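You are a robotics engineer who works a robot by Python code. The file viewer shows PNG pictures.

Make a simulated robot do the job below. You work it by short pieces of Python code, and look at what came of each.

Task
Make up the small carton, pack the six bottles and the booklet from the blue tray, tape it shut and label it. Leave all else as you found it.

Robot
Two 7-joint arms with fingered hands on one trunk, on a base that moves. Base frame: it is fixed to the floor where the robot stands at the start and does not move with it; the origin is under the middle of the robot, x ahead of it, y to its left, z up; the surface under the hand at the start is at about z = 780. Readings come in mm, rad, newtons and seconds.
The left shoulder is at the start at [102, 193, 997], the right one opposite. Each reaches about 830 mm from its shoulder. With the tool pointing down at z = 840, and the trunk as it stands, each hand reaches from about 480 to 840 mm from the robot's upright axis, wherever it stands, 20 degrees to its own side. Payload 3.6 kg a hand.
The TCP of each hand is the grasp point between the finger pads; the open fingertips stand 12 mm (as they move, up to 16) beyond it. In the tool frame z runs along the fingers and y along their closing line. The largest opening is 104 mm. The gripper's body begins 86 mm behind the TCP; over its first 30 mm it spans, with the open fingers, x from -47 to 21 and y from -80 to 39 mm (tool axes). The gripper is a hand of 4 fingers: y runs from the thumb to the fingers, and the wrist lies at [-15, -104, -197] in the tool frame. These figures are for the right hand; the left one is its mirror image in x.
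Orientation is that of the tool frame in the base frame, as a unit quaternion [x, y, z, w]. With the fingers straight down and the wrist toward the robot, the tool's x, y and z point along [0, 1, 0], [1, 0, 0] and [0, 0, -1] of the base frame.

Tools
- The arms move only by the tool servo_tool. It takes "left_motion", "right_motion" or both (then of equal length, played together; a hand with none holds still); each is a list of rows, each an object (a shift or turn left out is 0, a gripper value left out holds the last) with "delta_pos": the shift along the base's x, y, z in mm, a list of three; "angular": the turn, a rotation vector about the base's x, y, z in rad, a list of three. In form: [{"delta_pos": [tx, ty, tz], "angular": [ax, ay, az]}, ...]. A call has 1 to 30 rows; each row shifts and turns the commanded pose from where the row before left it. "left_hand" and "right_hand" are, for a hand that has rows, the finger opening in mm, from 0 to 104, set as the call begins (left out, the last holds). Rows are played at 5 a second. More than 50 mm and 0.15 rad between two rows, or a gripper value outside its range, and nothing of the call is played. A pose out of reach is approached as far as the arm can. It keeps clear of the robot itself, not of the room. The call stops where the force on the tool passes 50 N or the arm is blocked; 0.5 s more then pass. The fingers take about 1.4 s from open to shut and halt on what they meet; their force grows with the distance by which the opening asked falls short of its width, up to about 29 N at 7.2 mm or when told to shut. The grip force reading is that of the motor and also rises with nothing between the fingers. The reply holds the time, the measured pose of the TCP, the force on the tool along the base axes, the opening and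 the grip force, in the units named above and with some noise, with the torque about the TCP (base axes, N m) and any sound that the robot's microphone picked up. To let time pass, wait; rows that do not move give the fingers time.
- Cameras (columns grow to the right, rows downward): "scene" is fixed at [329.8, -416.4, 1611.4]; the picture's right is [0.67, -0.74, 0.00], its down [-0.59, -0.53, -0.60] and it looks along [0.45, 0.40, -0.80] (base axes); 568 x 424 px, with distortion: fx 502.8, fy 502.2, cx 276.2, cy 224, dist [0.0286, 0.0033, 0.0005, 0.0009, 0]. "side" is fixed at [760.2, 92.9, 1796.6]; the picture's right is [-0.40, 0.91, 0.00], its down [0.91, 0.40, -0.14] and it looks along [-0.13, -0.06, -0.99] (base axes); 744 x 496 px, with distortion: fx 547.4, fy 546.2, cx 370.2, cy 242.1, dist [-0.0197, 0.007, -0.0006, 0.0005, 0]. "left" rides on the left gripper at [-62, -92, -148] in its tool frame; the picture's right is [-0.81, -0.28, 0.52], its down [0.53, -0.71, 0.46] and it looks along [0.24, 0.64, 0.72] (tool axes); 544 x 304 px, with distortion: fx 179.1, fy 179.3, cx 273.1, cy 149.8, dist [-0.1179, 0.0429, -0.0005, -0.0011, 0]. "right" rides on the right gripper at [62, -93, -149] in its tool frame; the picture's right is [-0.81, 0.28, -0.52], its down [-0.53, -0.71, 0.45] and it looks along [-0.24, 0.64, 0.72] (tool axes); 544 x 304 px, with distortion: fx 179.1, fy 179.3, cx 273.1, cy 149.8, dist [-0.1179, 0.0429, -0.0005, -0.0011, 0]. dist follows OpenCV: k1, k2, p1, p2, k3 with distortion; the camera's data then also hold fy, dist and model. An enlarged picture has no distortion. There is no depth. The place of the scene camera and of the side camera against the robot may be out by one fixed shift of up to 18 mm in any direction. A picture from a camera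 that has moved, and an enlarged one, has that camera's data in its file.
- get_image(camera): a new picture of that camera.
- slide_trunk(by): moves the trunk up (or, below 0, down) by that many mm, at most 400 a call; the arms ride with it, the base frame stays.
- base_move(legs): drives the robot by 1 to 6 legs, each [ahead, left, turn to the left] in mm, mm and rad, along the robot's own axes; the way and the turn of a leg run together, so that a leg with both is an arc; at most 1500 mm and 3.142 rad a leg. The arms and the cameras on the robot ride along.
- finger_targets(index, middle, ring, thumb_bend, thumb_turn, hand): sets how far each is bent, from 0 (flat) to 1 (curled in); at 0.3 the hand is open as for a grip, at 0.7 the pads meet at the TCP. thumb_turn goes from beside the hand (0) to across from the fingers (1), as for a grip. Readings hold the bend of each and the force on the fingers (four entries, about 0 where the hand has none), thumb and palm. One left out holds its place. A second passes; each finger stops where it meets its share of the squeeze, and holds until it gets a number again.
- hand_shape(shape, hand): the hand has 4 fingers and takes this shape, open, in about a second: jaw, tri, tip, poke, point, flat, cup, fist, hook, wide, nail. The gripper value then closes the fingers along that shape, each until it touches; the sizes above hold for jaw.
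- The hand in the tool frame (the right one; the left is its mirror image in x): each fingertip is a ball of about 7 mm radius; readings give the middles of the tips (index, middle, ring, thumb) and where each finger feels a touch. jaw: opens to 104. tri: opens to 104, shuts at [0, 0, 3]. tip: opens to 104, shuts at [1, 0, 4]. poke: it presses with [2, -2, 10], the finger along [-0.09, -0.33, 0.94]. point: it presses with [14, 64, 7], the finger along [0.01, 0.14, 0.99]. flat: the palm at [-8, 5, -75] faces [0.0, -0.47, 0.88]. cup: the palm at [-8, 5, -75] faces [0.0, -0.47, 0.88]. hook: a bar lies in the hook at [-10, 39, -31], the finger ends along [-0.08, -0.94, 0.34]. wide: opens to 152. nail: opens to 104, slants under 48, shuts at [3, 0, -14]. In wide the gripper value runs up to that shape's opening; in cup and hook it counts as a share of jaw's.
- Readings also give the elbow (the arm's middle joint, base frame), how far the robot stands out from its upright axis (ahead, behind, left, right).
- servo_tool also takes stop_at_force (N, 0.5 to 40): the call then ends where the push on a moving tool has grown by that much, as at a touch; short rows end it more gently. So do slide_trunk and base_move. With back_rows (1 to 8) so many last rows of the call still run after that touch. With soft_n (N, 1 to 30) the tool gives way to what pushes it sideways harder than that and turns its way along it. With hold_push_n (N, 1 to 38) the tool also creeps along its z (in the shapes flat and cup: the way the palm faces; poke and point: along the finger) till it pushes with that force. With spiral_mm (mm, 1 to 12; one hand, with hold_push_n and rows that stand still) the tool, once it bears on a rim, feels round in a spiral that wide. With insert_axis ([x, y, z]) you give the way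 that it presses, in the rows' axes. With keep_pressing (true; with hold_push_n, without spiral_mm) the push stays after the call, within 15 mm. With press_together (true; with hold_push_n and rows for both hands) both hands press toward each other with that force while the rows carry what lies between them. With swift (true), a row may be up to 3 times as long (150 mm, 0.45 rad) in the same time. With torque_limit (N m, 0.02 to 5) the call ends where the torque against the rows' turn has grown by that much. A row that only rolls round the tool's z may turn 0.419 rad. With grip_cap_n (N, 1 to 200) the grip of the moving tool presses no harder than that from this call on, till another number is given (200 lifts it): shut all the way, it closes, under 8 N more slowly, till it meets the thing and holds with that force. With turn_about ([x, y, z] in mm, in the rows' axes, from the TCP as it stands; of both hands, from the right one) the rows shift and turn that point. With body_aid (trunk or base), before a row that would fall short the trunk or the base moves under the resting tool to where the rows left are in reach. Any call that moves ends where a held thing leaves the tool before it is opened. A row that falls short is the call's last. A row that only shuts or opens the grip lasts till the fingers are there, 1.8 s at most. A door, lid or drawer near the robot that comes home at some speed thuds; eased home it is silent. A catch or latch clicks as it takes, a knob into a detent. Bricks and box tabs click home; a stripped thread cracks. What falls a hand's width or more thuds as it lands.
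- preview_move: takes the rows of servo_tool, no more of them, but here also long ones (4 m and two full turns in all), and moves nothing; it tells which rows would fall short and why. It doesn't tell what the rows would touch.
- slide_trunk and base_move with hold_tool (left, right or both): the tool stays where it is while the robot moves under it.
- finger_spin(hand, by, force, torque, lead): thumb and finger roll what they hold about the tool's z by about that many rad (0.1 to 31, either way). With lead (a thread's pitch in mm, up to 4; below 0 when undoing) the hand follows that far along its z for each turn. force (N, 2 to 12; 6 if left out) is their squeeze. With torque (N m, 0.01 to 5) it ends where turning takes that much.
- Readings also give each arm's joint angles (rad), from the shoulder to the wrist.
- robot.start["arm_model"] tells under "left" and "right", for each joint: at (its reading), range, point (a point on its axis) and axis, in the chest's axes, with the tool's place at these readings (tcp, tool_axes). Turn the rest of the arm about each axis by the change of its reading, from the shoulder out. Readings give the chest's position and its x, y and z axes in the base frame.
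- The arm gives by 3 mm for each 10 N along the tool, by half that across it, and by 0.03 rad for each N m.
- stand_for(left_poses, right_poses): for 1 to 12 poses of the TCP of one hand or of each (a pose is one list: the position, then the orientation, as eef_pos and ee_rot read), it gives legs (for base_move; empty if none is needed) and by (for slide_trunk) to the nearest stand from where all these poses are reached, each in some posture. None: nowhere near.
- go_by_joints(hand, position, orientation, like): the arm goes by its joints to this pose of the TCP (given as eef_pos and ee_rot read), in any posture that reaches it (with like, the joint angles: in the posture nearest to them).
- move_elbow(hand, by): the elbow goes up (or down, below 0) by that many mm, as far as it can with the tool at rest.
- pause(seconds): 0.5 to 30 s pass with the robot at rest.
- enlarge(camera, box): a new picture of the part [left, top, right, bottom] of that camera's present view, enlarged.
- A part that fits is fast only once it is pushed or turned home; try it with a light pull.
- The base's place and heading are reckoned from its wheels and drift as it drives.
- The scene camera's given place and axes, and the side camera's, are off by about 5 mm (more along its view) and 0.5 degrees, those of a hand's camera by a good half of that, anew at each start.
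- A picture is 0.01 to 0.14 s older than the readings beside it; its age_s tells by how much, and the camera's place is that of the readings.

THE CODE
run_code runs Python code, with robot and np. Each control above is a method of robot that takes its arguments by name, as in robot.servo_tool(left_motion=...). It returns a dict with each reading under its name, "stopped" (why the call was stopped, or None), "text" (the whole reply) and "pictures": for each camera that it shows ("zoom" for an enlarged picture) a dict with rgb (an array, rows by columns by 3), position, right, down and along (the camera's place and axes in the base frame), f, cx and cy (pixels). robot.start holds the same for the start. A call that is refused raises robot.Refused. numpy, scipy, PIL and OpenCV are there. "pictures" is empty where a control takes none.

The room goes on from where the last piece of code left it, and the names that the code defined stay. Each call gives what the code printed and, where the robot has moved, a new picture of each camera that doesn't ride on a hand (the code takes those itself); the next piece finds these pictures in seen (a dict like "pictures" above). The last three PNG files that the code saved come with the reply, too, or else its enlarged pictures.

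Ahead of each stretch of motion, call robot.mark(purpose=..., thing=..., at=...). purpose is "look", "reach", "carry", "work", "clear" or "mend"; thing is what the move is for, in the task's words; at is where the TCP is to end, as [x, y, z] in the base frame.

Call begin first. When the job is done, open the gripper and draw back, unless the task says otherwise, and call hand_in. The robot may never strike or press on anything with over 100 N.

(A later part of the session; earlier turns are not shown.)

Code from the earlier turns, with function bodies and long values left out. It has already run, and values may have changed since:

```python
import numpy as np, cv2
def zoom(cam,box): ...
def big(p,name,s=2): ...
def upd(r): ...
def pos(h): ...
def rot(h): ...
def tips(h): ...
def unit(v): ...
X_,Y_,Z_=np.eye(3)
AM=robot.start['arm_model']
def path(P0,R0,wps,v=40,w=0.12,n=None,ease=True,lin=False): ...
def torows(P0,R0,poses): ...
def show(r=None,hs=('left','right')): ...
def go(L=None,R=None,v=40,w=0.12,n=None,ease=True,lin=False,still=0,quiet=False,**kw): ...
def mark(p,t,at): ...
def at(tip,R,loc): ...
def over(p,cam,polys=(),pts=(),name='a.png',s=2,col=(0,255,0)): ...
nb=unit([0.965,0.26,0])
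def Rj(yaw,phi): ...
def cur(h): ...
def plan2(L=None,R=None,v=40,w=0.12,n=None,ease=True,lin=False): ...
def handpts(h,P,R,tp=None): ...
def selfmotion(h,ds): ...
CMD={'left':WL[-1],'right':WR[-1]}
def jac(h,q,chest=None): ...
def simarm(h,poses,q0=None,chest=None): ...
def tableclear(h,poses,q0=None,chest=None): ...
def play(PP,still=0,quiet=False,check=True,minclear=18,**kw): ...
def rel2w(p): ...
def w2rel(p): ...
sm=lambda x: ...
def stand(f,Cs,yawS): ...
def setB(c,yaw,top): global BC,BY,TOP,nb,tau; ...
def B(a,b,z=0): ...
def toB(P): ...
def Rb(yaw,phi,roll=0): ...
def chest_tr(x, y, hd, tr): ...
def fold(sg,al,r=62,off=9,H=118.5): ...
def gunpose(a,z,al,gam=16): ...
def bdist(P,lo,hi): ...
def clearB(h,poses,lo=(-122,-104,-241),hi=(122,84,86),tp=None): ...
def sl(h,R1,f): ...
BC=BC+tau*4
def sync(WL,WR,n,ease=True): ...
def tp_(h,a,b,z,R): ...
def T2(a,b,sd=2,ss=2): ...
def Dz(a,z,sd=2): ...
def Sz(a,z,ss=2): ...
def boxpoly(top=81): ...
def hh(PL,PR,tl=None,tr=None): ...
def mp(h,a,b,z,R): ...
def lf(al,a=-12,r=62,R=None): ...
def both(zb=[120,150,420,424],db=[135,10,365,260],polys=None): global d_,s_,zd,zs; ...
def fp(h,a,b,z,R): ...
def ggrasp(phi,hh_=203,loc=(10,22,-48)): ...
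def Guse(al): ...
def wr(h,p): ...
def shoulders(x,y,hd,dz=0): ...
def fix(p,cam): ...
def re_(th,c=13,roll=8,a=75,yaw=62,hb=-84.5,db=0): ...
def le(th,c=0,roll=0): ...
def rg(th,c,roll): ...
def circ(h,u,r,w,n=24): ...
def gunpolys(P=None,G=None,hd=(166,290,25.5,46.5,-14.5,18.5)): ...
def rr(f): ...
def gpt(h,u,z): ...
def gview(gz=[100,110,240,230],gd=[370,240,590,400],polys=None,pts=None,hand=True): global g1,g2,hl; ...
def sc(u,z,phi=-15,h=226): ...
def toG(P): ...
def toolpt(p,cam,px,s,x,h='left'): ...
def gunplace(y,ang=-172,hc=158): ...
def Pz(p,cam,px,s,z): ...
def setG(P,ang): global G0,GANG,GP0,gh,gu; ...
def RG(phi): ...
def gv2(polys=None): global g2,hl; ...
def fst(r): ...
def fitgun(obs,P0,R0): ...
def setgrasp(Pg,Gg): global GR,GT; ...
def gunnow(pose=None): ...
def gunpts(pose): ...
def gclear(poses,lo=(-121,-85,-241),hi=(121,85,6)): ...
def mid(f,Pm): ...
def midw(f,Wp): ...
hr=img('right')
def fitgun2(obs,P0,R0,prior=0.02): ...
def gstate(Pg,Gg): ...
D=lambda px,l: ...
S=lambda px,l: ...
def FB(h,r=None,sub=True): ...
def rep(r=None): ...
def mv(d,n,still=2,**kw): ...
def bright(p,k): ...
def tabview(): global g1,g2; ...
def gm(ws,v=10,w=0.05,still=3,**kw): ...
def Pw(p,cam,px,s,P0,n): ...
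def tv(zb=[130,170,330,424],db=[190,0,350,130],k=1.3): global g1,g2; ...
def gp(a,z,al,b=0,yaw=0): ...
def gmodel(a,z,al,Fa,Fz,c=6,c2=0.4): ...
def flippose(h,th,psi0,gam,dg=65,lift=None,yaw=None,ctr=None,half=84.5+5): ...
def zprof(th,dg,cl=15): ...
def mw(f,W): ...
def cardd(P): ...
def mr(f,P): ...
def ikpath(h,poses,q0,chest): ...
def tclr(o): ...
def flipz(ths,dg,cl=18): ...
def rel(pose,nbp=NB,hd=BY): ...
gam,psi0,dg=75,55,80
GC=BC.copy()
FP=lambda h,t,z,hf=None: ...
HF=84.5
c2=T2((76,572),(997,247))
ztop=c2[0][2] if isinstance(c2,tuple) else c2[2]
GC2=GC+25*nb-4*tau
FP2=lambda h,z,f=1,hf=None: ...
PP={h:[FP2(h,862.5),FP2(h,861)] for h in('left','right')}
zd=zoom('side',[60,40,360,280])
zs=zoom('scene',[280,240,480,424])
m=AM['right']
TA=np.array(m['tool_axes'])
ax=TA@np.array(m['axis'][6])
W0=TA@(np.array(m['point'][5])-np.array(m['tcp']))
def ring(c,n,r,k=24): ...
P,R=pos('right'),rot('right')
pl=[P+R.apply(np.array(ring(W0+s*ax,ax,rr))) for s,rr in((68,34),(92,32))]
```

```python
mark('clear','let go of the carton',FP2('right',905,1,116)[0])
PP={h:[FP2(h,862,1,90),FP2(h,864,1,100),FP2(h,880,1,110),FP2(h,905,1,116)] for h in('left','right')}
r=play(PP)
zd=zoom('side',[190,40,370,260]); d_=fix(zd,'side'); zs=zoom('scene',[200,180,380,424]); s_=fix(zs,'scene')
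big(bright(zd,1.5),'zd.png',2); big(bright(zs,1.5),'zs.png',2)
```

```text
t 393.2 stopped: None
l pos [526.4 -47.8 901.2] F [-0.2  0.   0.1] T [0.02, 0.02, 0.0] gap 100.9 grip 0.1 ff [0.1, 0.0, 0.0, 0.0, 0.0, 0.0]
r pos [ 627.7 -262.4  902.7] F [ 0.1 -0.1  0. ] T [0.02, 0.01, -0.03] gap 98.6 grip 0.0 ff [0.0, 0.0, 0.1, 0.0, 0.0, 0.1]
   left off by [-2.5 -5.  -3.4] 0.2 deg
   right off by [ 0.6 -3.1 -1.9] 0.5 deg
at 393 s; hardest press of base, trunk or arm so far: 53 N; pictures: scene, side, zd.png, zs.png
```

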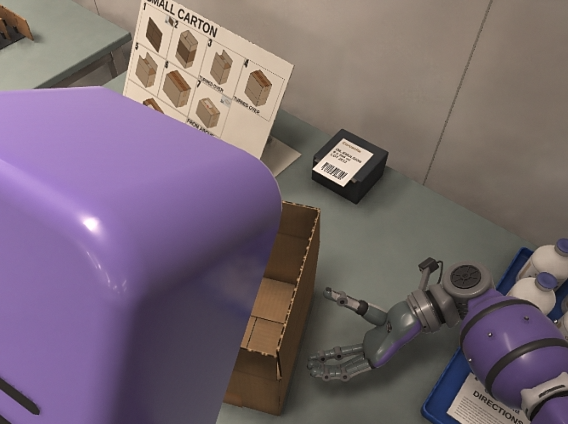

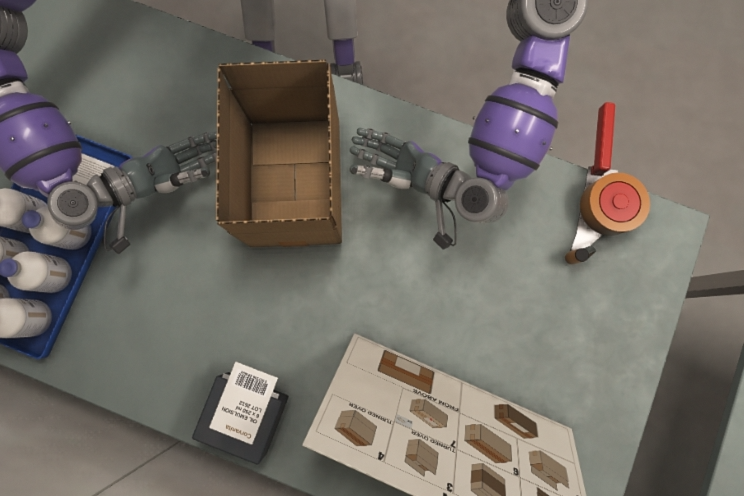

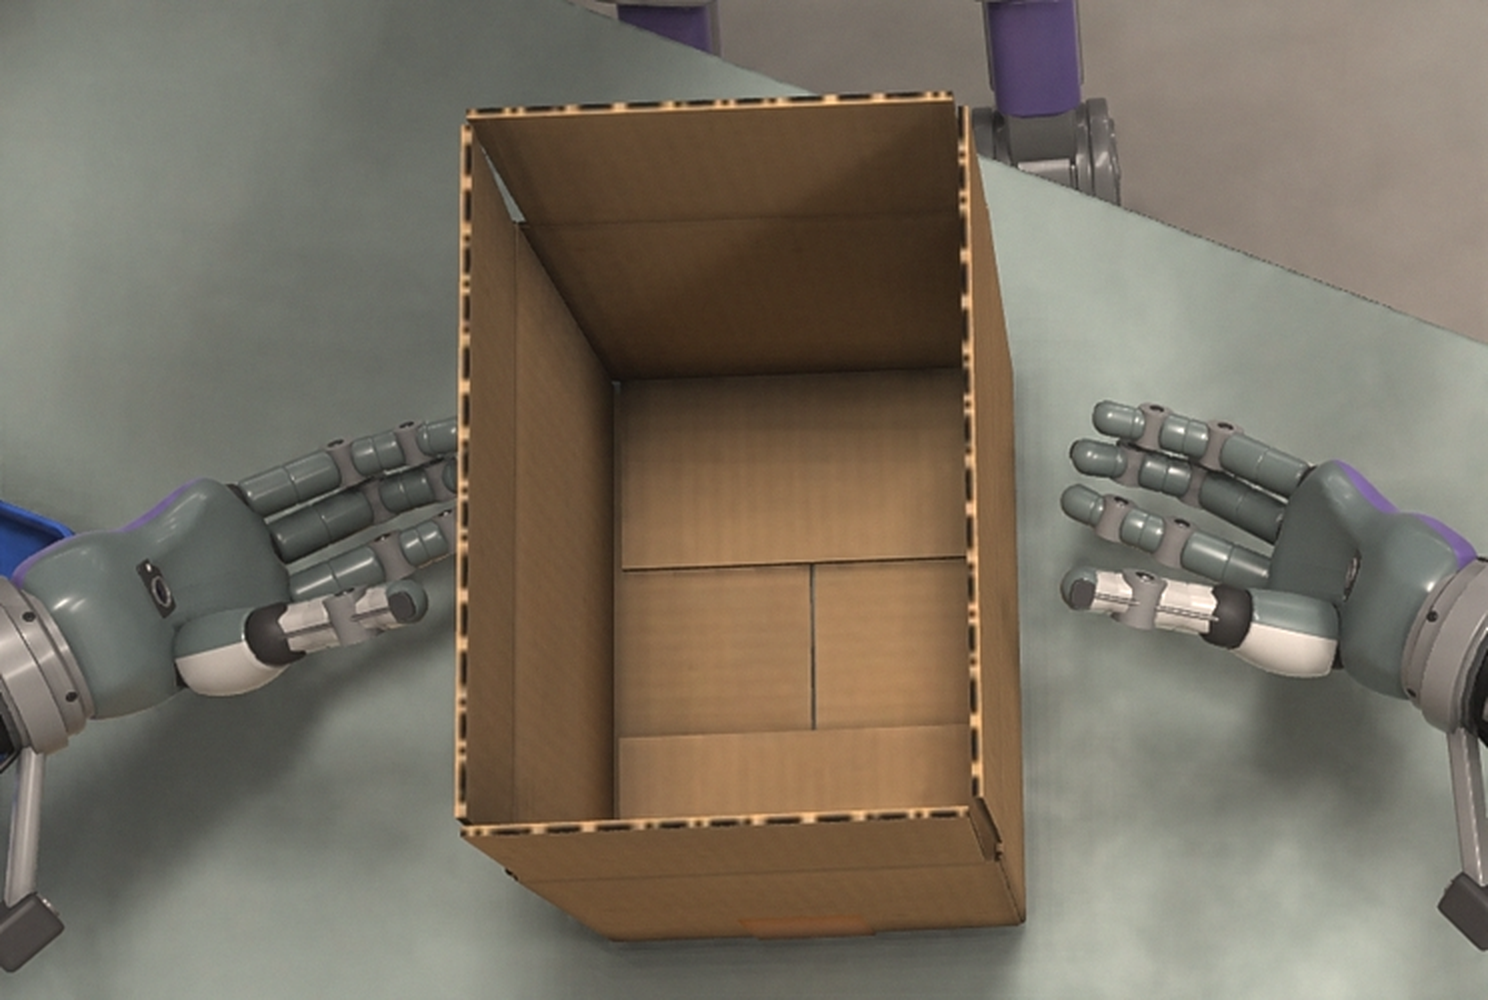

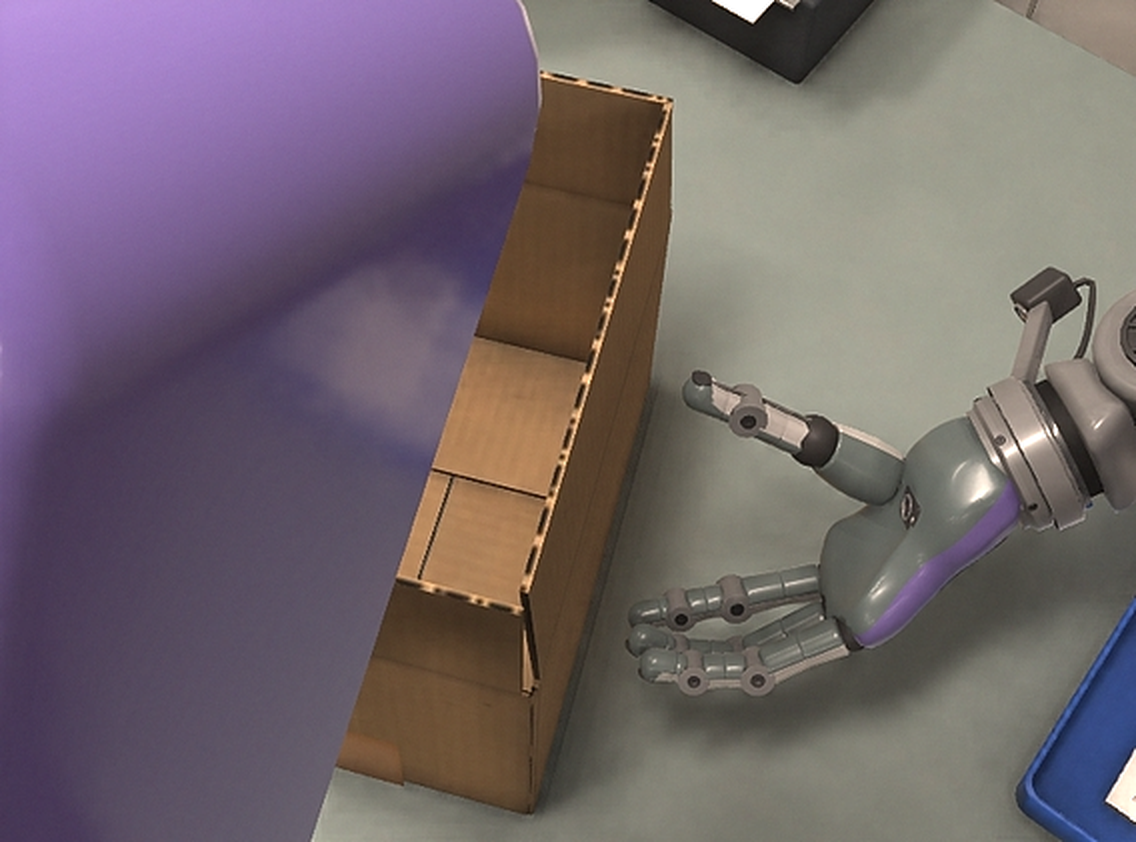

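```python
print('far right flap corner',T2((464,832),(668,100)))
print('near right short-flap corner',T2((468,114),(521,610)))
print('near right long-flap corner',T2((467,126),(526,590)))
print('seam/far flap edge',T2((815,729),(454,477)))
print('near right wall top',T2((520,222),(531,691)))
rim=[Dz(p,1025) for p in[(468,114),(952,97),(467,126),(461,820),(963,107),(978,796),(464,832),(968,812)]]
fl=[Dz(p,786) for p in[(812,564),(815,729),(622,570),(619,738),(618,381)]]
print(np.round([toB(p) for p in rim],1)); print(np.round([toB(p) for p in fl],1))
print([toB(Dz(p,z)).round(1) for p,z in[((612,939),783),((1025,922),783),((513,876),944),((1000,854),944),((520,222),944)]])
```

```text
far right flap corner (array([ 727.9, -170.9, 1023.6]), [0.0, 0.0])
near right short-flap corner (array([ 515. , -274.9, 1022.1]), [0.7, 0.7])
near right long-flap corner (array([ 520.3, -272. , 1025.6]), [1.1, 1.1])
seam/far flap edge (array([ 619.7, -136.7,  784.4]), [0.3, 0.3])
near right wall top (array([ 517.9, -277.6,  941.4]), [0.9, 0.9])
[[-110.7  -60.3    4. ]
 [-115.2   96.4    4. ]
 [-106.6  -60.5    4. ]
 [ 121.4  -55.6    4. ]
 [-111.8   99.9    4. ]
 [ 115.2  105.     4. ]
 [ 125.2  -54.6    4. ]
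 [ 120.3  101.9    4. ]]
[[ -29.2   19.4 -235. ]
 [  40.7   21.4 -235. ]
 [ -27.3  -59.3 -235. ]
 [  43.8  -59.1 -235. ]
 [-109.   -62.7 -235. ]]
[array([ 126.6,  -60.8, -238. ]), array([ 121.1,  107.4, -238. ]), array([126.2, -60. , -77. ]), array([120. , 106.9, -77. ]), array([-109.6,  -63.9,  -77. ])]
at 393 s; hardest press of base, trunk or arm so far: 53 N; pictures: none, as the robot has not moved
```

```python
setB(B(5.2,21.5),25.9,941); print(BC)
BOT=[np.array([839.5,-484.2,920.5]),np.array([923.6,-480.1,920.5]),np.array([1007.4,-475.6,920.5])]
BOT+= [b+[4.3,-84,0] for b in BOT]
def botclear(poses,bots,h='right',tp=None,q0=None):
    out=[]; o=simarm(h,poses,q0)
    for (P,R),(q,pts,e) in zip(poses,o):
        S=handpts(h,P,R,tp)+[(pts[3]+f*(pts[5]-pts[3]),62) for f in(.35,.55,.75)]
        m=999
        for b in bots:
            for p,r in S:
                d=np.hypot(*(p-b)[:2])
                m=min(m,np.hypot(max(0,d-32),max(0,p[2]-890))-r,np.hypot(max(0,d-16),max(0,p[2]-921))-r)
        out.append(round(m))
    return out
BLO,BHI=(-120,-85,-161),(120,85,85)
R1=Rj(8,-7)
hov1=(BOT[0]+[0,0,35],R1)
WR=[(np.array([665,-310,990.]),sl('right',R1,0.22)),(np.array([770,-420,1020.]),sl('right',R1,0.65)),hov1]
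RL1=Rj(BY-30,10); restL=(B(-10,215,90),RL1)
WL=[(B(-5,150,30),sl('left',RL1,0.3)),restL]
PP,n=plan2(WL,WR,42,0.13); print(n,np.degrees((R1*rot('right').inv()).magnitude()),np.degrees((RL1*rot('left').inv()).magnitude()))
for h in PP:
    print(h,clearB(h,PP[h],BLO,BHI)); print(robot.preview_move(**{h+'_motion':torows(*cur(h),PP[h])})['text'])
print(botclear(PP['right'],BOT))
for x in simarm('right',PP['right'])[::3]: print(x[0].round(1),x[1][3].round(),x[1][5].round())
```

```text
[ 587.3 -150.7  941. ]
23 122.03003886887717 161.11130806713143
left [24, 26, 29, 31, 35, 38, 42, 47, 53, 59, 65, 71, 78, 84, 85, 86, 87, 87, 87, 87, 88, 88, 89]
every row is in reach
left fingertips at the last pose, as now bent (base frame): [[539.0, 31.0, 1038.0], [545.0, 48.0, 1039.0], [546.0, 64.0, 1043.0], [427.0, 45.0, 1021.0]]
right [28, 36, 44, 54, 65, 77, 90, 104, 119, 133, 148, 163, 177, 191, 204, 216, 228, 241, 245, 241, 238, 236, 235]
every row is in reach
right fingertips at the last pose, as now bent (base frame): [[898.0, -469.0, 946.0], [900.0, -486.0, 945.0], [903.0, -501.0, 949.0], [782.0, -491.0, 961.0]]
[44, 69, 97, 123, 125, 119, 114, 110, 99, 86, 76, 69, 67, 62, 56, 53, 50, 46, 42, 39, 35, 23, 17]
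[ 1.7  0.9 -1.5  1.3  2.5 -1.6  1.9] [ 606. -608. 1065.] [ 795. -402.  988.]
[ 1.9  0.9 -1.5  1.4  2.4 -1.7  1.9] [ 614. -611. 1110.] [ 815. -403. 1090.]
[ 2.   0.9 -1.5  1.3  2.2 -1.8  1.7] [ 617. -609. 1137.] [ 826. -408. 1151.]
[ 2.1  0.9 -1.5  1.3  2.  -1.9  1.5] [ 616. -612. 1157.] [ 831. -421. 1196.]
[ 2.2  0.9 -1.5  1.3  1.8 -1.9  1.3] [ 611. -623. 1171.] [ 826. -438. 1226.]
[ 2.2  1.  -1.5  1.4  1.6 -1.8  1.1] [ 600. -645. 1175.] [ 810. -457. 1238.]
[ 2.2  1.1 -1.5  1.5  1.4 -1.6  0.9] [ 583. -675. 1166.] [ 789. -479. 1219.]
[ 2.1  1.3 -1.5  1.7  1.2 -1.3  0.8] [ 559. -707. 1151.] [ 766. -506. 1173.]
at 393 s; hardest press of base, trunk or arm so far: 53 N; pictures: scene, side
```

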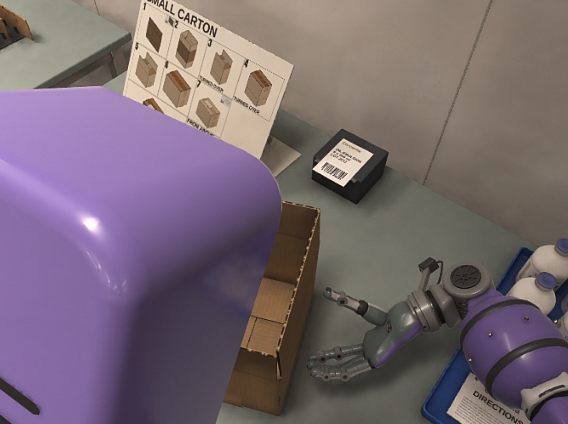

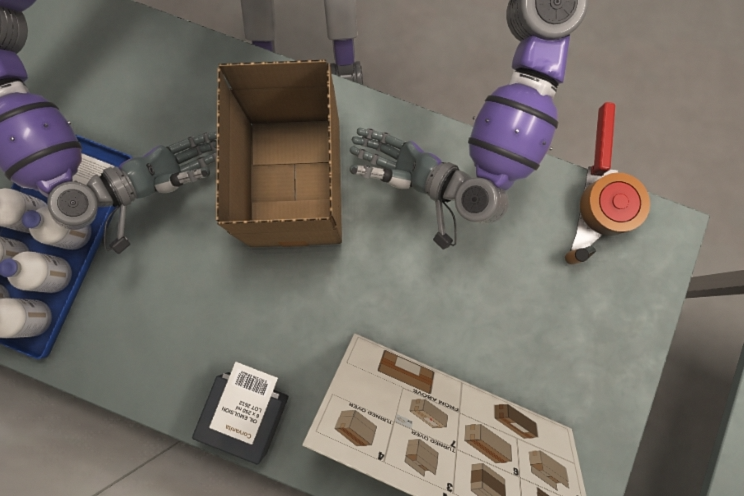

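```python
RL1=Rb(-65,20); restL=(B(-20,205,110),RL1)
WL=[(B(-5,150,35),sl('left',RL1,0.3)),restL]
PP,n=plan2(WL,WR,42,0.13); print(n,clearB('left',PP['left'],BLO,BHI))
mark('reach','first bottle',hov1[0])
r=play(PP,still=1,right_hand=56); print(r['right_elbow'],r['right_joint angles'],r['right_fingertips'],r['left_elbow'])
zd=zoom('side',[0,150,130,330]); d_=fix(zd,'side'); zs=zoom('scene',[440,230,568,400]); s_=fix(zs,'scene'); hr=zoom('right',[170,90,400,304])
def botpoly(b): return [ring(b,Z_,16),ring(b-[0,0,14],Z_,16),ring(b-[0,0,50],Z_,31.5),ring(b-[0,0,135],Z_,31.5)]
pl=sum([botpoly(b) for b in BOT],[])
over(zd,'side',pl,tips('right'),name='zd.png',s=1.6); over(zs,'scene',pl,tips('right'),name='zs.png',s=2); over(hr,'right',pl,tips('right'),name='hr.png',s=2)
```

```text
25 [25, 28, 31, 33, 34, 34, 34, 34, 34, 34, 34, 35, 36, 39, 40, 44, 48, 52, 56, 60, 63, 66, 69, 71, 72]
left hand would fall short: row 10, 11, 12, 13, 14, 15, 16, 17, 18, 19, 20, 21, 22, 23, 24, 25 (row 10: joint 5, 7 at its end (1 is at the shoulder); short by 5.0 mm and 0.07 rad; another posture of the arm reaches the last pose; with body_aid the robot looks for a place from which the rows are in reach)
left fingertips at the last pose, as now bent (base frame): [[518.0, -10.0, 1068.0], [532.0, 1.0, 1070.0], [541.0, 14.0, 1073.0], [438.0, 63.0, 1031.0]]
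right fingertips at the last pose, as now bent (base frame): [[897.0, -469.0, 946.0], [900.0, -486.0, 945.0], [902.0, -502.0, 949.0], [781.0, -491.0, 962.0]]
Traceback (most recent call last):
  File "code181", line 6, in <module>
    r=play(PP,still=1,right_hand=56); print(r['right_elbow'],r['right_joint angles'],r['right_fingertips'],r['left_elbow'])
  File "code62", line 16, in play
    return _play(PP,still,quiet,check,**kw)
  File "code52", line 14, in play
    if 'every row is in reach' not in t: print(t); raise Short('preview')
                                                   ^^^^^^^^^^^^^^^^^^^^^^
Short: preview
at 393 s; hardest press of base, trunk or arm so far: 53 N; pictures: scene, side
```

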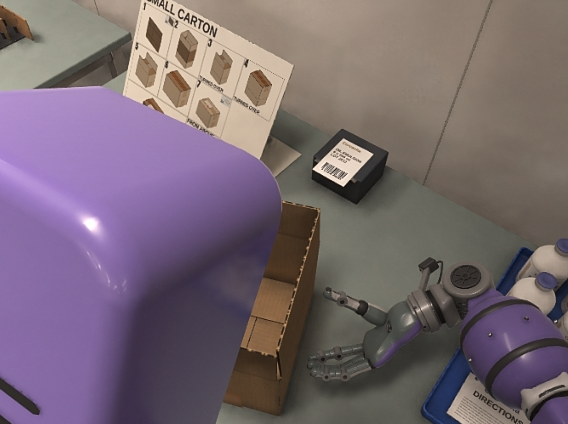

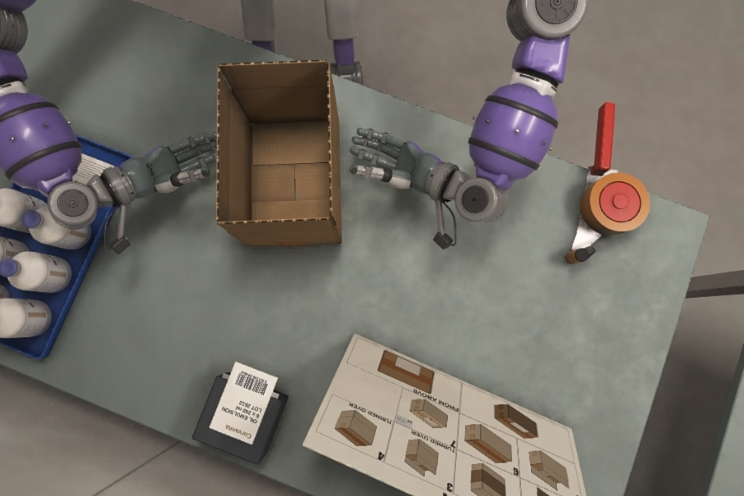

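```python
RL1=Rj(BY-30,10); restL=(B(-10,205,100),RL1)
WL=[(B(-5,150,35),sl('left',RL1,0.3)),restL]
PP,n=plan2(WL,WR,42,0.13); print(n,clearB('left',PP['left'],BLO,BHI))
r=play(PP,still=1,right_hand=56); print(r['right_elbow'],r['right_joint angles'],r['right_fingertips'],r['left_elbow'])
zd=zoom('side',[0,150,130,330]); d_=fix(zd,'side'); zs=zoom('scene',[440,230,568,400]); s_=fix(zs,'scene'); hr=zoom('right',[170,90,400,304])
def botpoly(b): return [ring(b,Z_,16),ring(b-[0,0,14],Z_,16),ring(b-[0,0,50],Z_,31.5),ring(b-[0,0,135],Z_,31.5)]
pl=sum([botpoly(b) for b in BOT],[])
over(zd,'side',pl,tips('right'),name='zd.png',s=1.6); over(zs,'scene',pl,tips('right'),name='zs.png',s=2); over(hr,'right',pl,tips('right'),name='hr.png',s=2)
```

```text
23 [24, 27, 29, 32, 35, 39, 43, 48, 53, 59, 65, 71, 78, 81, 81, 82, 81, 81, 80, 80, 80, 81, 81]
t 398.2 stopped: None
l pos [ 491.2   29.3 1043.1] F [-0.1  0.1 -0.4] T [0.02, 0.0, 0.02] gap 100.9 grip 0.1 ff [0.0, 0.1, 0.1, 0.0, 0.0, 0.0]
r pos [ 839.2 -482.4  956.8] F [0.1 0.2 0.2] T [0.0, -0.03, -0.03] gap 55.7 grip 0.0 ff [0.1, 0.1, 0.0, 0.1, 0.0, 0.0]
   left off by [ 2.5 -0.   2.1] 0.3 deg
[556.0, -711.3, 1146.8] [2.084, 1.267, -1.503, 1.705, 1.216, -1.25, 0.787] [[6.1, 34.7, 4.0], [-11.0, 35.5, 3.5], [-26.7, 34.4, 0.0], [0.2, -36.0, 2.9]] [89.7, 153.6, 1155.1]
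at 398 s; hardest press of base, trunk or arm so far: 53 N; pictures: scene, side, zd.png, zs.png, hr.png
```

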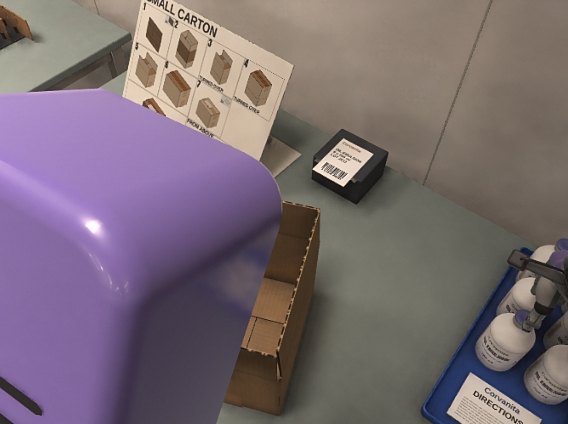

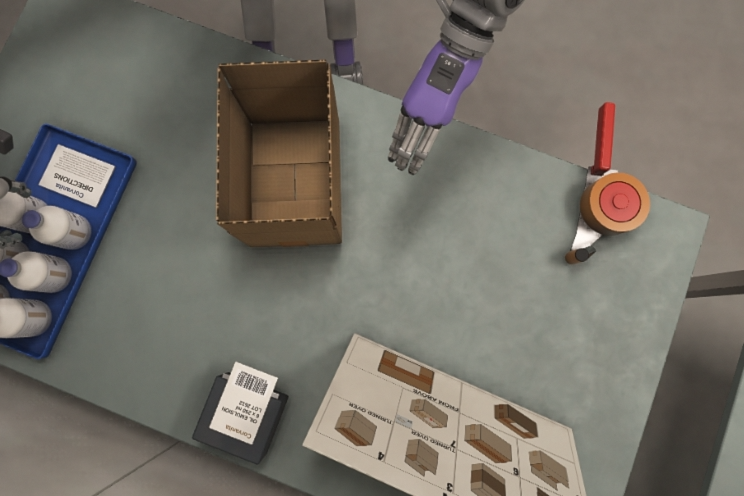

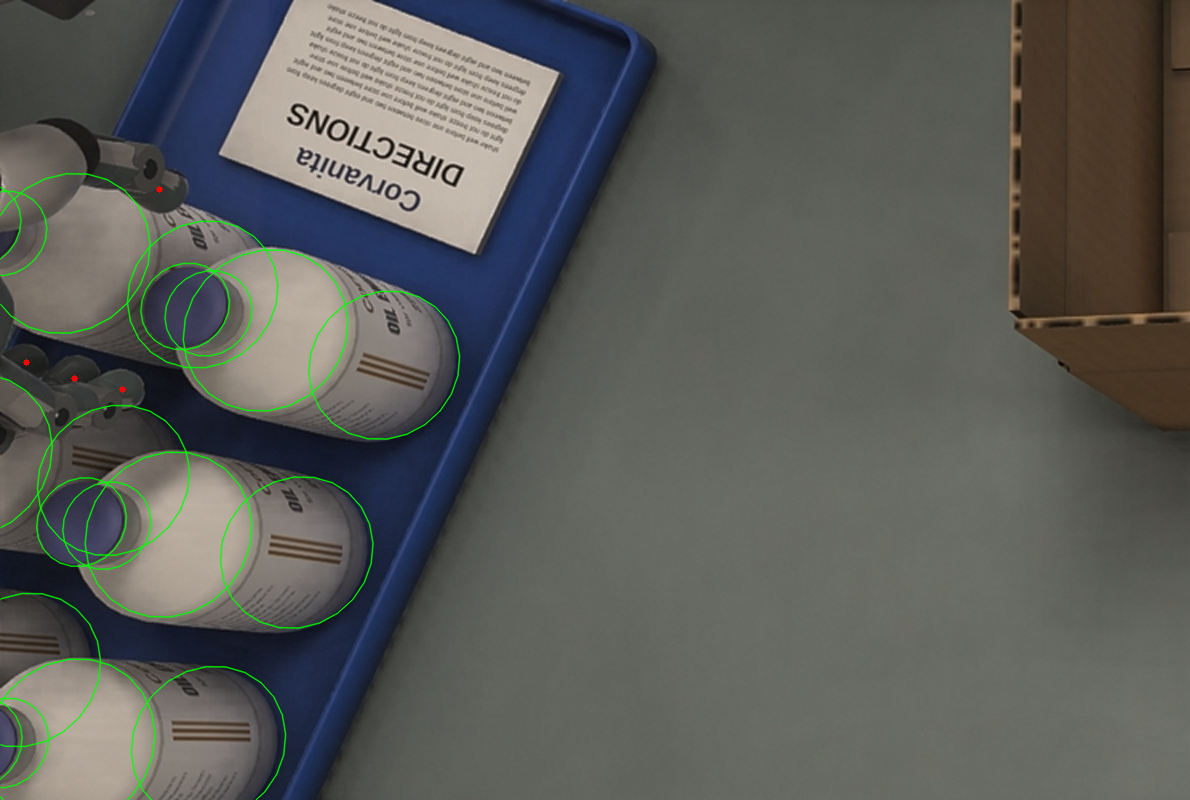

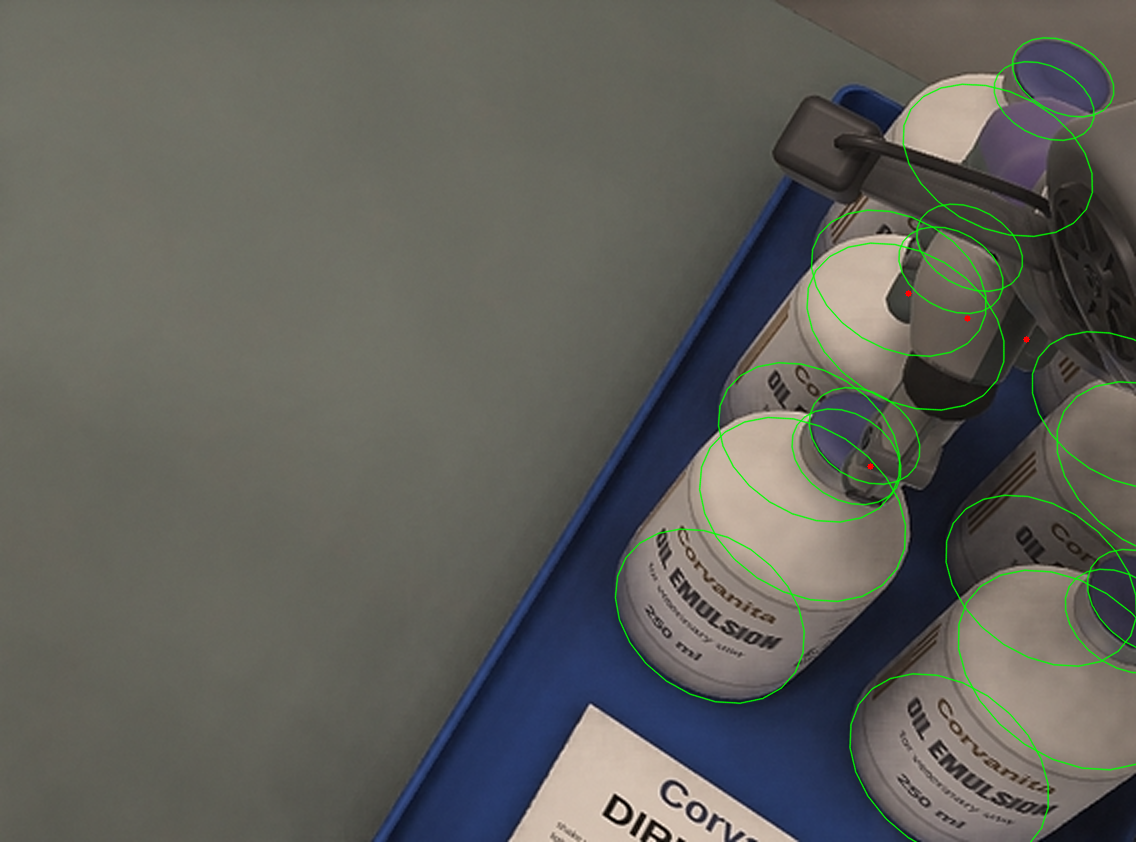

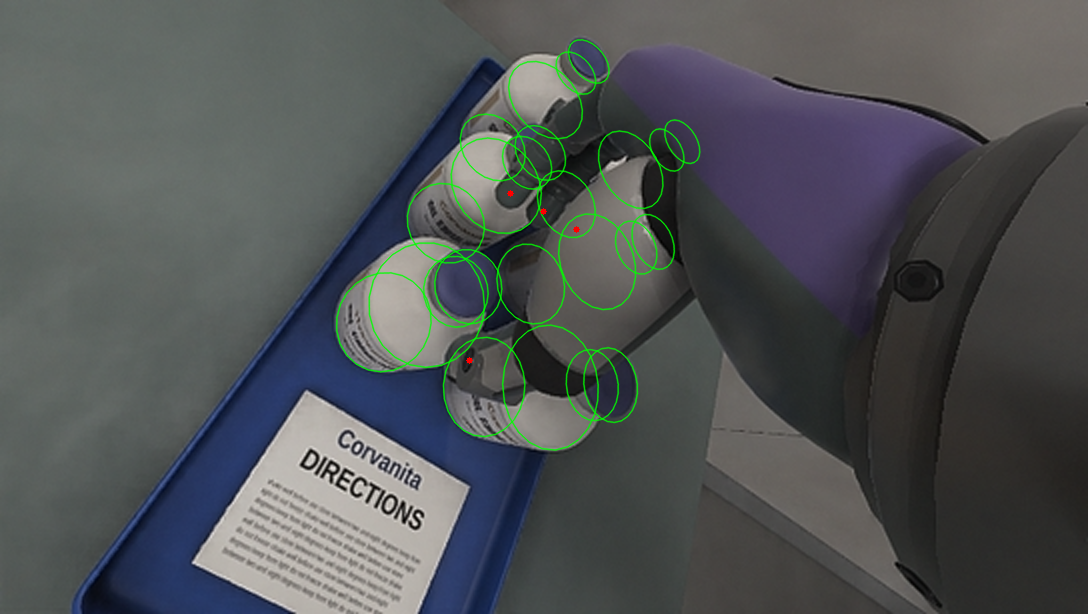

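```python
GL=np.array([-2.5,-0.7,3.5]); CAPD=8.0
def gpose(b,R,dz=0): return at(b+[0,0,dz-CAPD],R,GL)
g=gpose(BOT[0],R1)
mark('reach','first bottle',g[0])
r=go(R=[g],v=18,still=1)
r=upd(robot.servo_tool(right_motion=[{'delta_pos':[0,0,0]}],right_hand=20,grip_cap_n=20)); show(r,('right',)); print(r['right_fingertips'])
zs=zoom('scene',[460,270,568,380]); s_=fix(zs,'scene'); hr=zoom('right',[200,110,360,260]); zd=zoom('side',[0,170,100,270]);
pl=botpoly(BOT[0]); over(zs,'scene',pl,tips('right'),name='zs.png',s=1.5); over(hr,'right',pl,tips('right'),name='hr.png',s=2); over(zd,'side',pl,tips('right'),name='zd.png',s=1.3)
```

```text
t 399.3 stopped: None
r pos [ 841.6 -481.7  916.4] F [-0.1  0.6  1.1] T [-0.04, 0.0, -0.03] gap 55.7 grip 0.1 ff [0.0, 0.0, 0.1, 0.0, 0.1, 0.1]
t 400.8 stopped: None
r pos [ 841.7 -481.5  916.8] F [-0.9  0.3 -0.1] T [0.02, -0.06, -0.01] gap 23.7 grip 12.3 ff [7.4, 3.8, 0.0, 0.1, 11.3, 0.0]
   left_mean force [-0.19, 0.15, -0.07]
   right_mean force [-0.17, 0.2, 0.17]
   right_touch [[4.2, 14.3, 3.8], [-8.4, 13.6, 3.7], None, [1.0, -13.6, 2.1]]
[[6.7, 18.2, 3.6], [-11.3, 18.5, 3.0], [-26.5, 14.2, 1.1], [0.0, -19.0, 2.3]]
at 401 s; hardest press of base, trunk or arm so far: 53 N; pictures: scene, side, zs.png, hr.png, zd.png
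```

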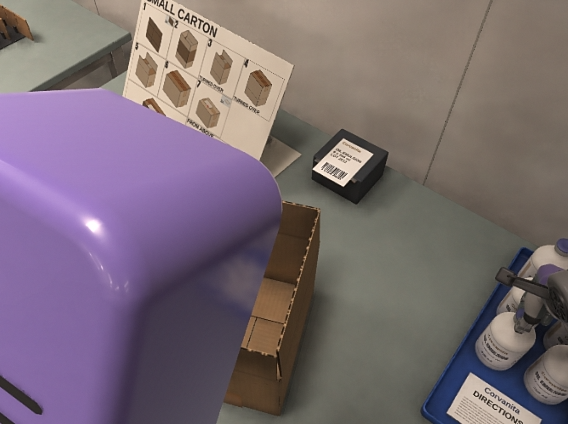

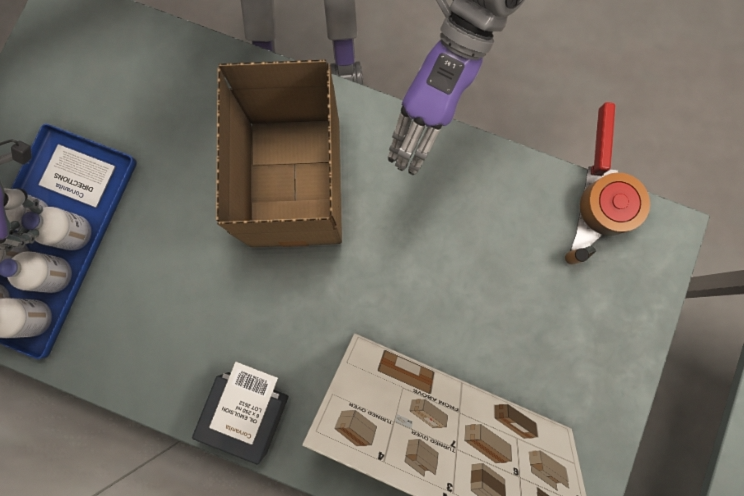

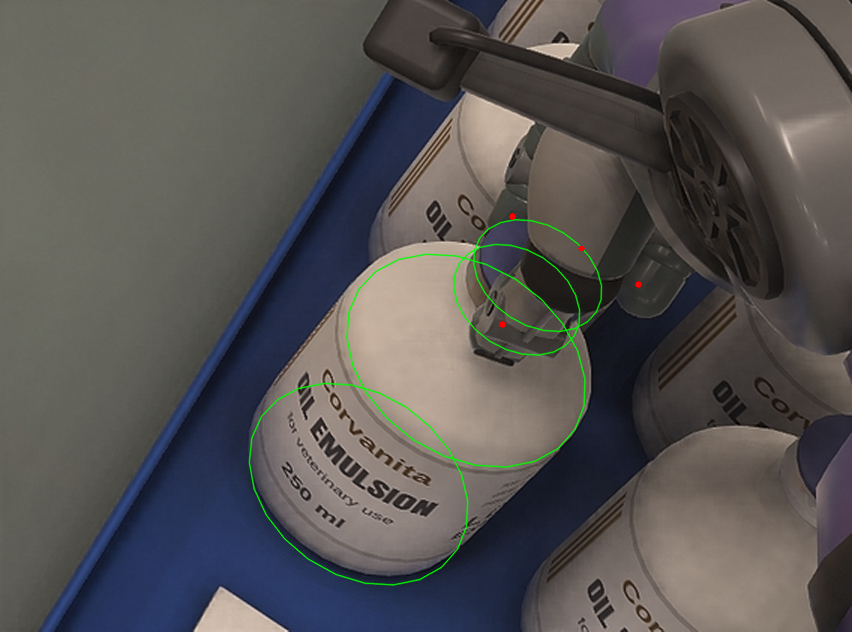

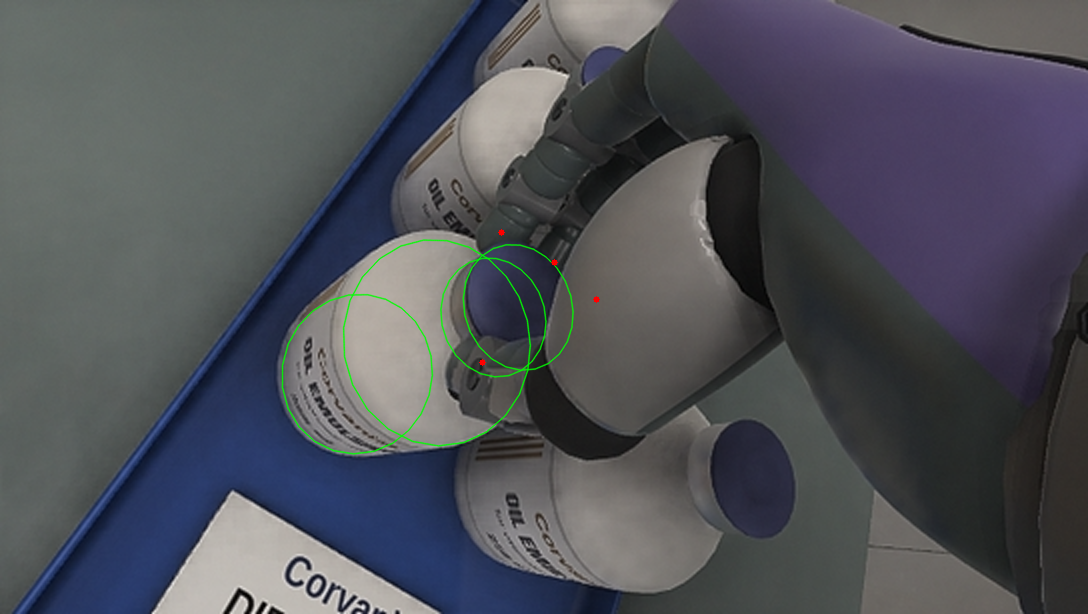

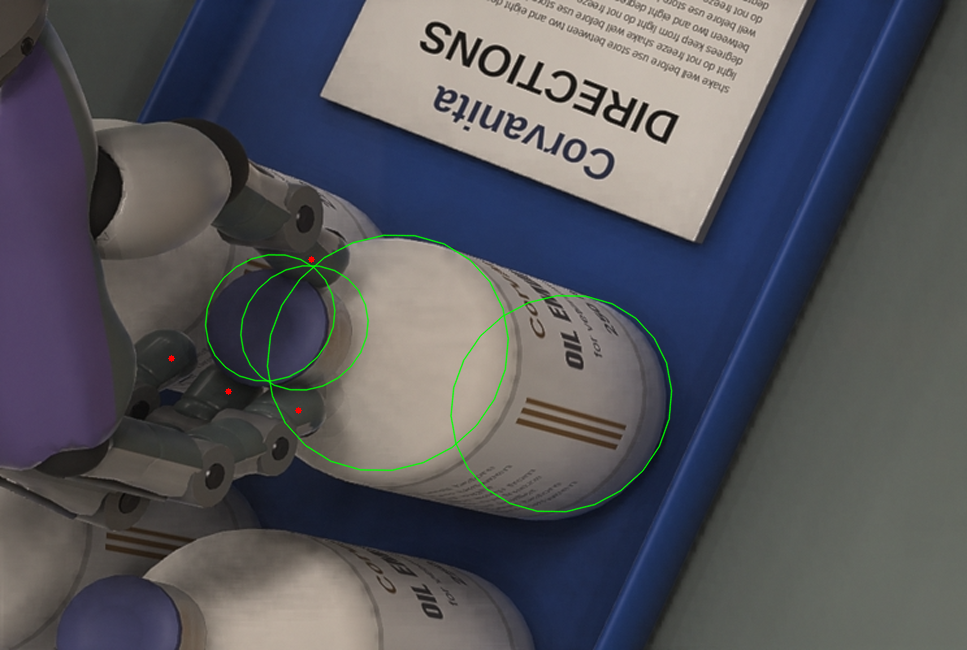

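```python
HB=138.
def setbot(cap):
    global CAPL,AXL
    R=rot('right'); CAPL=R.inv().apply(cap-pos('right')); AXL=R.inv().apply(Z_)
def botnow(pose=None):
    P,R=pose or (pos('right'),rot('right')); c=P+R.apply(CAPL); a=R.apply(AXL); return c,a,c-HB*a
def bpose(bottom,R): return at(bottom,R,CAPL-HB*AXL)
def wallD(p):
    a,b,z=toB(p); dz=max(0,z-85); da,db=abs(a)-118.5,abs(b)-(83 if z<0 else 83-3*min(z,85)/85)
    d=-max(da,db) if max(da,db)<0 else np.hypot(max(da,0),max(db,0))
    return np.hypot(d,dz)-1.5
HSP=[([0,-30,-75],17),([0,-38,-100],20),([-15,-40,-100],24),([6,35,-42],10),([-11,35,-42],10),([-28,35,-42],10),([6,28,-78],13),([-33,26,-78],13),([-30,-5,-100],18),([0,-32,-25],10),([62,-93,-149],20),([-27,25,0],8),([6,28,4],8),([0,-28,2],8)]+[(p,1) for p in ring(W0+85*ax,ax,31,12)]+[(p,1) for p in ring(W0+70*ax,ax,35,12)]
def packclear(poses,others,held=True):
    o=[]
    for P,R in poses:
        hc=min(wallD(P+R.apply(np.array(p,float)))-r for p,r in HSP); bc=oc=999
        if held:
            c,a,b0=botnow((P,R)); S=ring(b0,a,31.5,16)+ring(b0+45*a,a,31.5,16)+ring(b0+92*a,a,31.5,16)
            bc=min(wallD(p) for p in S)
            for q in others:
                for p in S:
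                    d=np.hypot(*(p-q)[:2]); oc=min(oc,np.hypot(max(0,d-31.5),max(0,p[2]-(q[2]-40))),np.hypot(max(0,d-15),max(0,p[2]-q[2])))
        o.append((round(hc),round(bc),round(oc)))
    return o
setbot(BOT[0]+[1.3,0,0]); print(CAPL,AXL)
FLZ=785.
RP=Rj(BY,-10); b0=botnow()[2]
W1=[bpose(b0+[0,0,45],R1),bpose(np.array([760,-400,940.]),sl('right',RP,.3)),bpose(B(-35,-130,108),sl('right',RP,.7)),bpose(B(-62,30,104),RP)]
p=path(*cur('right'),W1,42,0.1); print(len(p),packclear(p,BOT[1:]))
dn=path(*p[-1],[bpose(B(-66,35,20),RP),bpose(B(-73,38,FLZ-941+1.6),RP)],30,0.1); print(packclear(dn,[]))
print(robot.preview_move(right_motion=torows(*cur('right'),p+dn))['text'])
print([wr('right',x).round() for x in (p[-1],dn[-1])])
```

```text
[-2.6 -1.7 -3.5] [-0.  -0.1 -1. ]
16 [(236, 295, 20), (247, 292, 22), (244, 269, 40), (236, 240, 68), (228, 208, 103), (203, 178, 141), (186, 150, 180), (172, 124, 217), (162, 96, 255), (156, 66, 294), (149, 37, 332), (140, 21, 370), (140, 20, 405), (145, 29, 439), (148, 33, 472), (141, 25, 488)]
[(125, 16, 999), (97, 15, 999), (71, 13, 999), (46, 13, 999), (28, 12, 999), (20, 12, 999), (17, 13, 999), (16, 12, 999), (9, 12, 999), (6, 12, 999)]
every row is in reach
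right fingertips at the last pose, as now bent (base frame): [[524.0, -130.0, 912.0], [532.0, -145.0, 913.0], [536.0, -161.0, 916.0], [494.0, -151.0, 920.0]]
[array([ 470., -188., 1391.]), array([ 457., -186., 1133.])]
at 401 s; hardest press of base, trunk or arm so far: 53 N; pictures: scene, side
```

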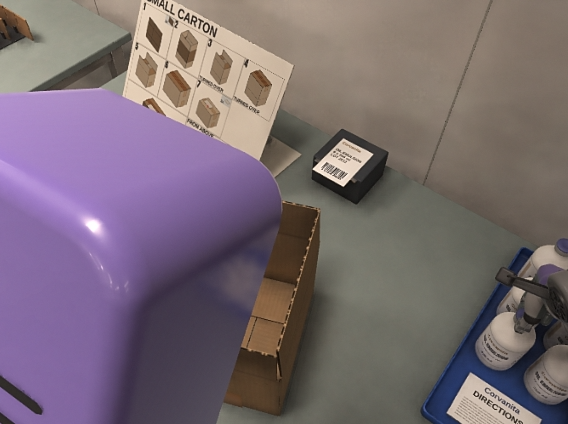

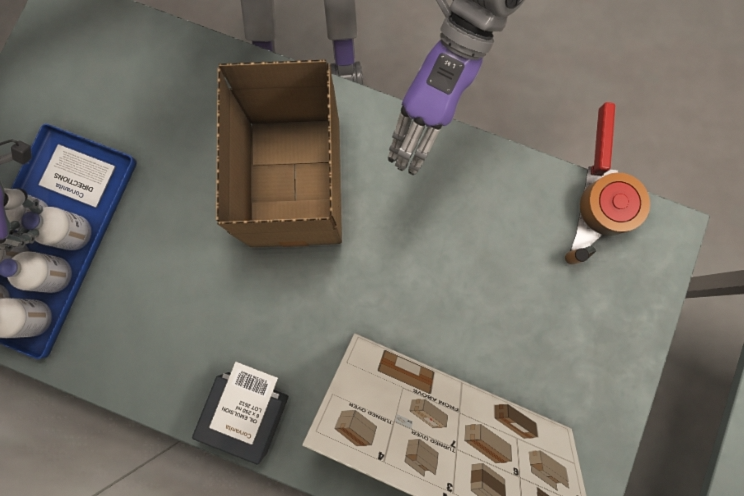

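```python
mark('carry','first bottle into the carton',dn[-1][0])
r=play({'right':p},still=2,right_hand=17); CMD['right']=p[-1]
def look(name='zd.png'):
    global zd,d_,hr
    zd=zoom('side',[170,0,380,260]); d_=fix(zd,'side'); hr=zoom('right',[130,70,370,304])
    pl=boxpoly(84)+[ring(q,Z_,15) for q in PLACED]
    if HELD:
        c,a,b=botnow(); pl+=[ring(c,a,15),ring(b,a,31.5),ring(b+88*a,a,31.5)]
    zd2=dict(zd); zd2['rgb']=np.clip(zd['rgb']*1.4,0,255)
    over(zd2,'side',pl,name='zd.png',s=1.8); over(hr,'right',pl,name='hr.png',s=2)
PLACED=[]; HELD=True; look()
```

```text
t 404.6 stopped: None
r pos [ 524.4 -144.5 1178. ] F [ 0.1 -1.  -3.5] T [-0.01, -0.02, -0.01] gap 21.2 grip 18.3 ff [9.3, 6.7, 0.0, 0.0, 15.3, 0.0]
   left_mean force [-0.16, 0.24, -0.01]
   right_mean force [-0.17, 0.5, -2.63]
   right_touch [[4.8, 14.3, 3.5], [-9.4, 13.7, 4.0], None, [0.4, -12.6, 2.1]]
at 405 s; hardest press of base, trunk or arm so far: 53 N; pictures: scene, side, zd.png, hr.png
```

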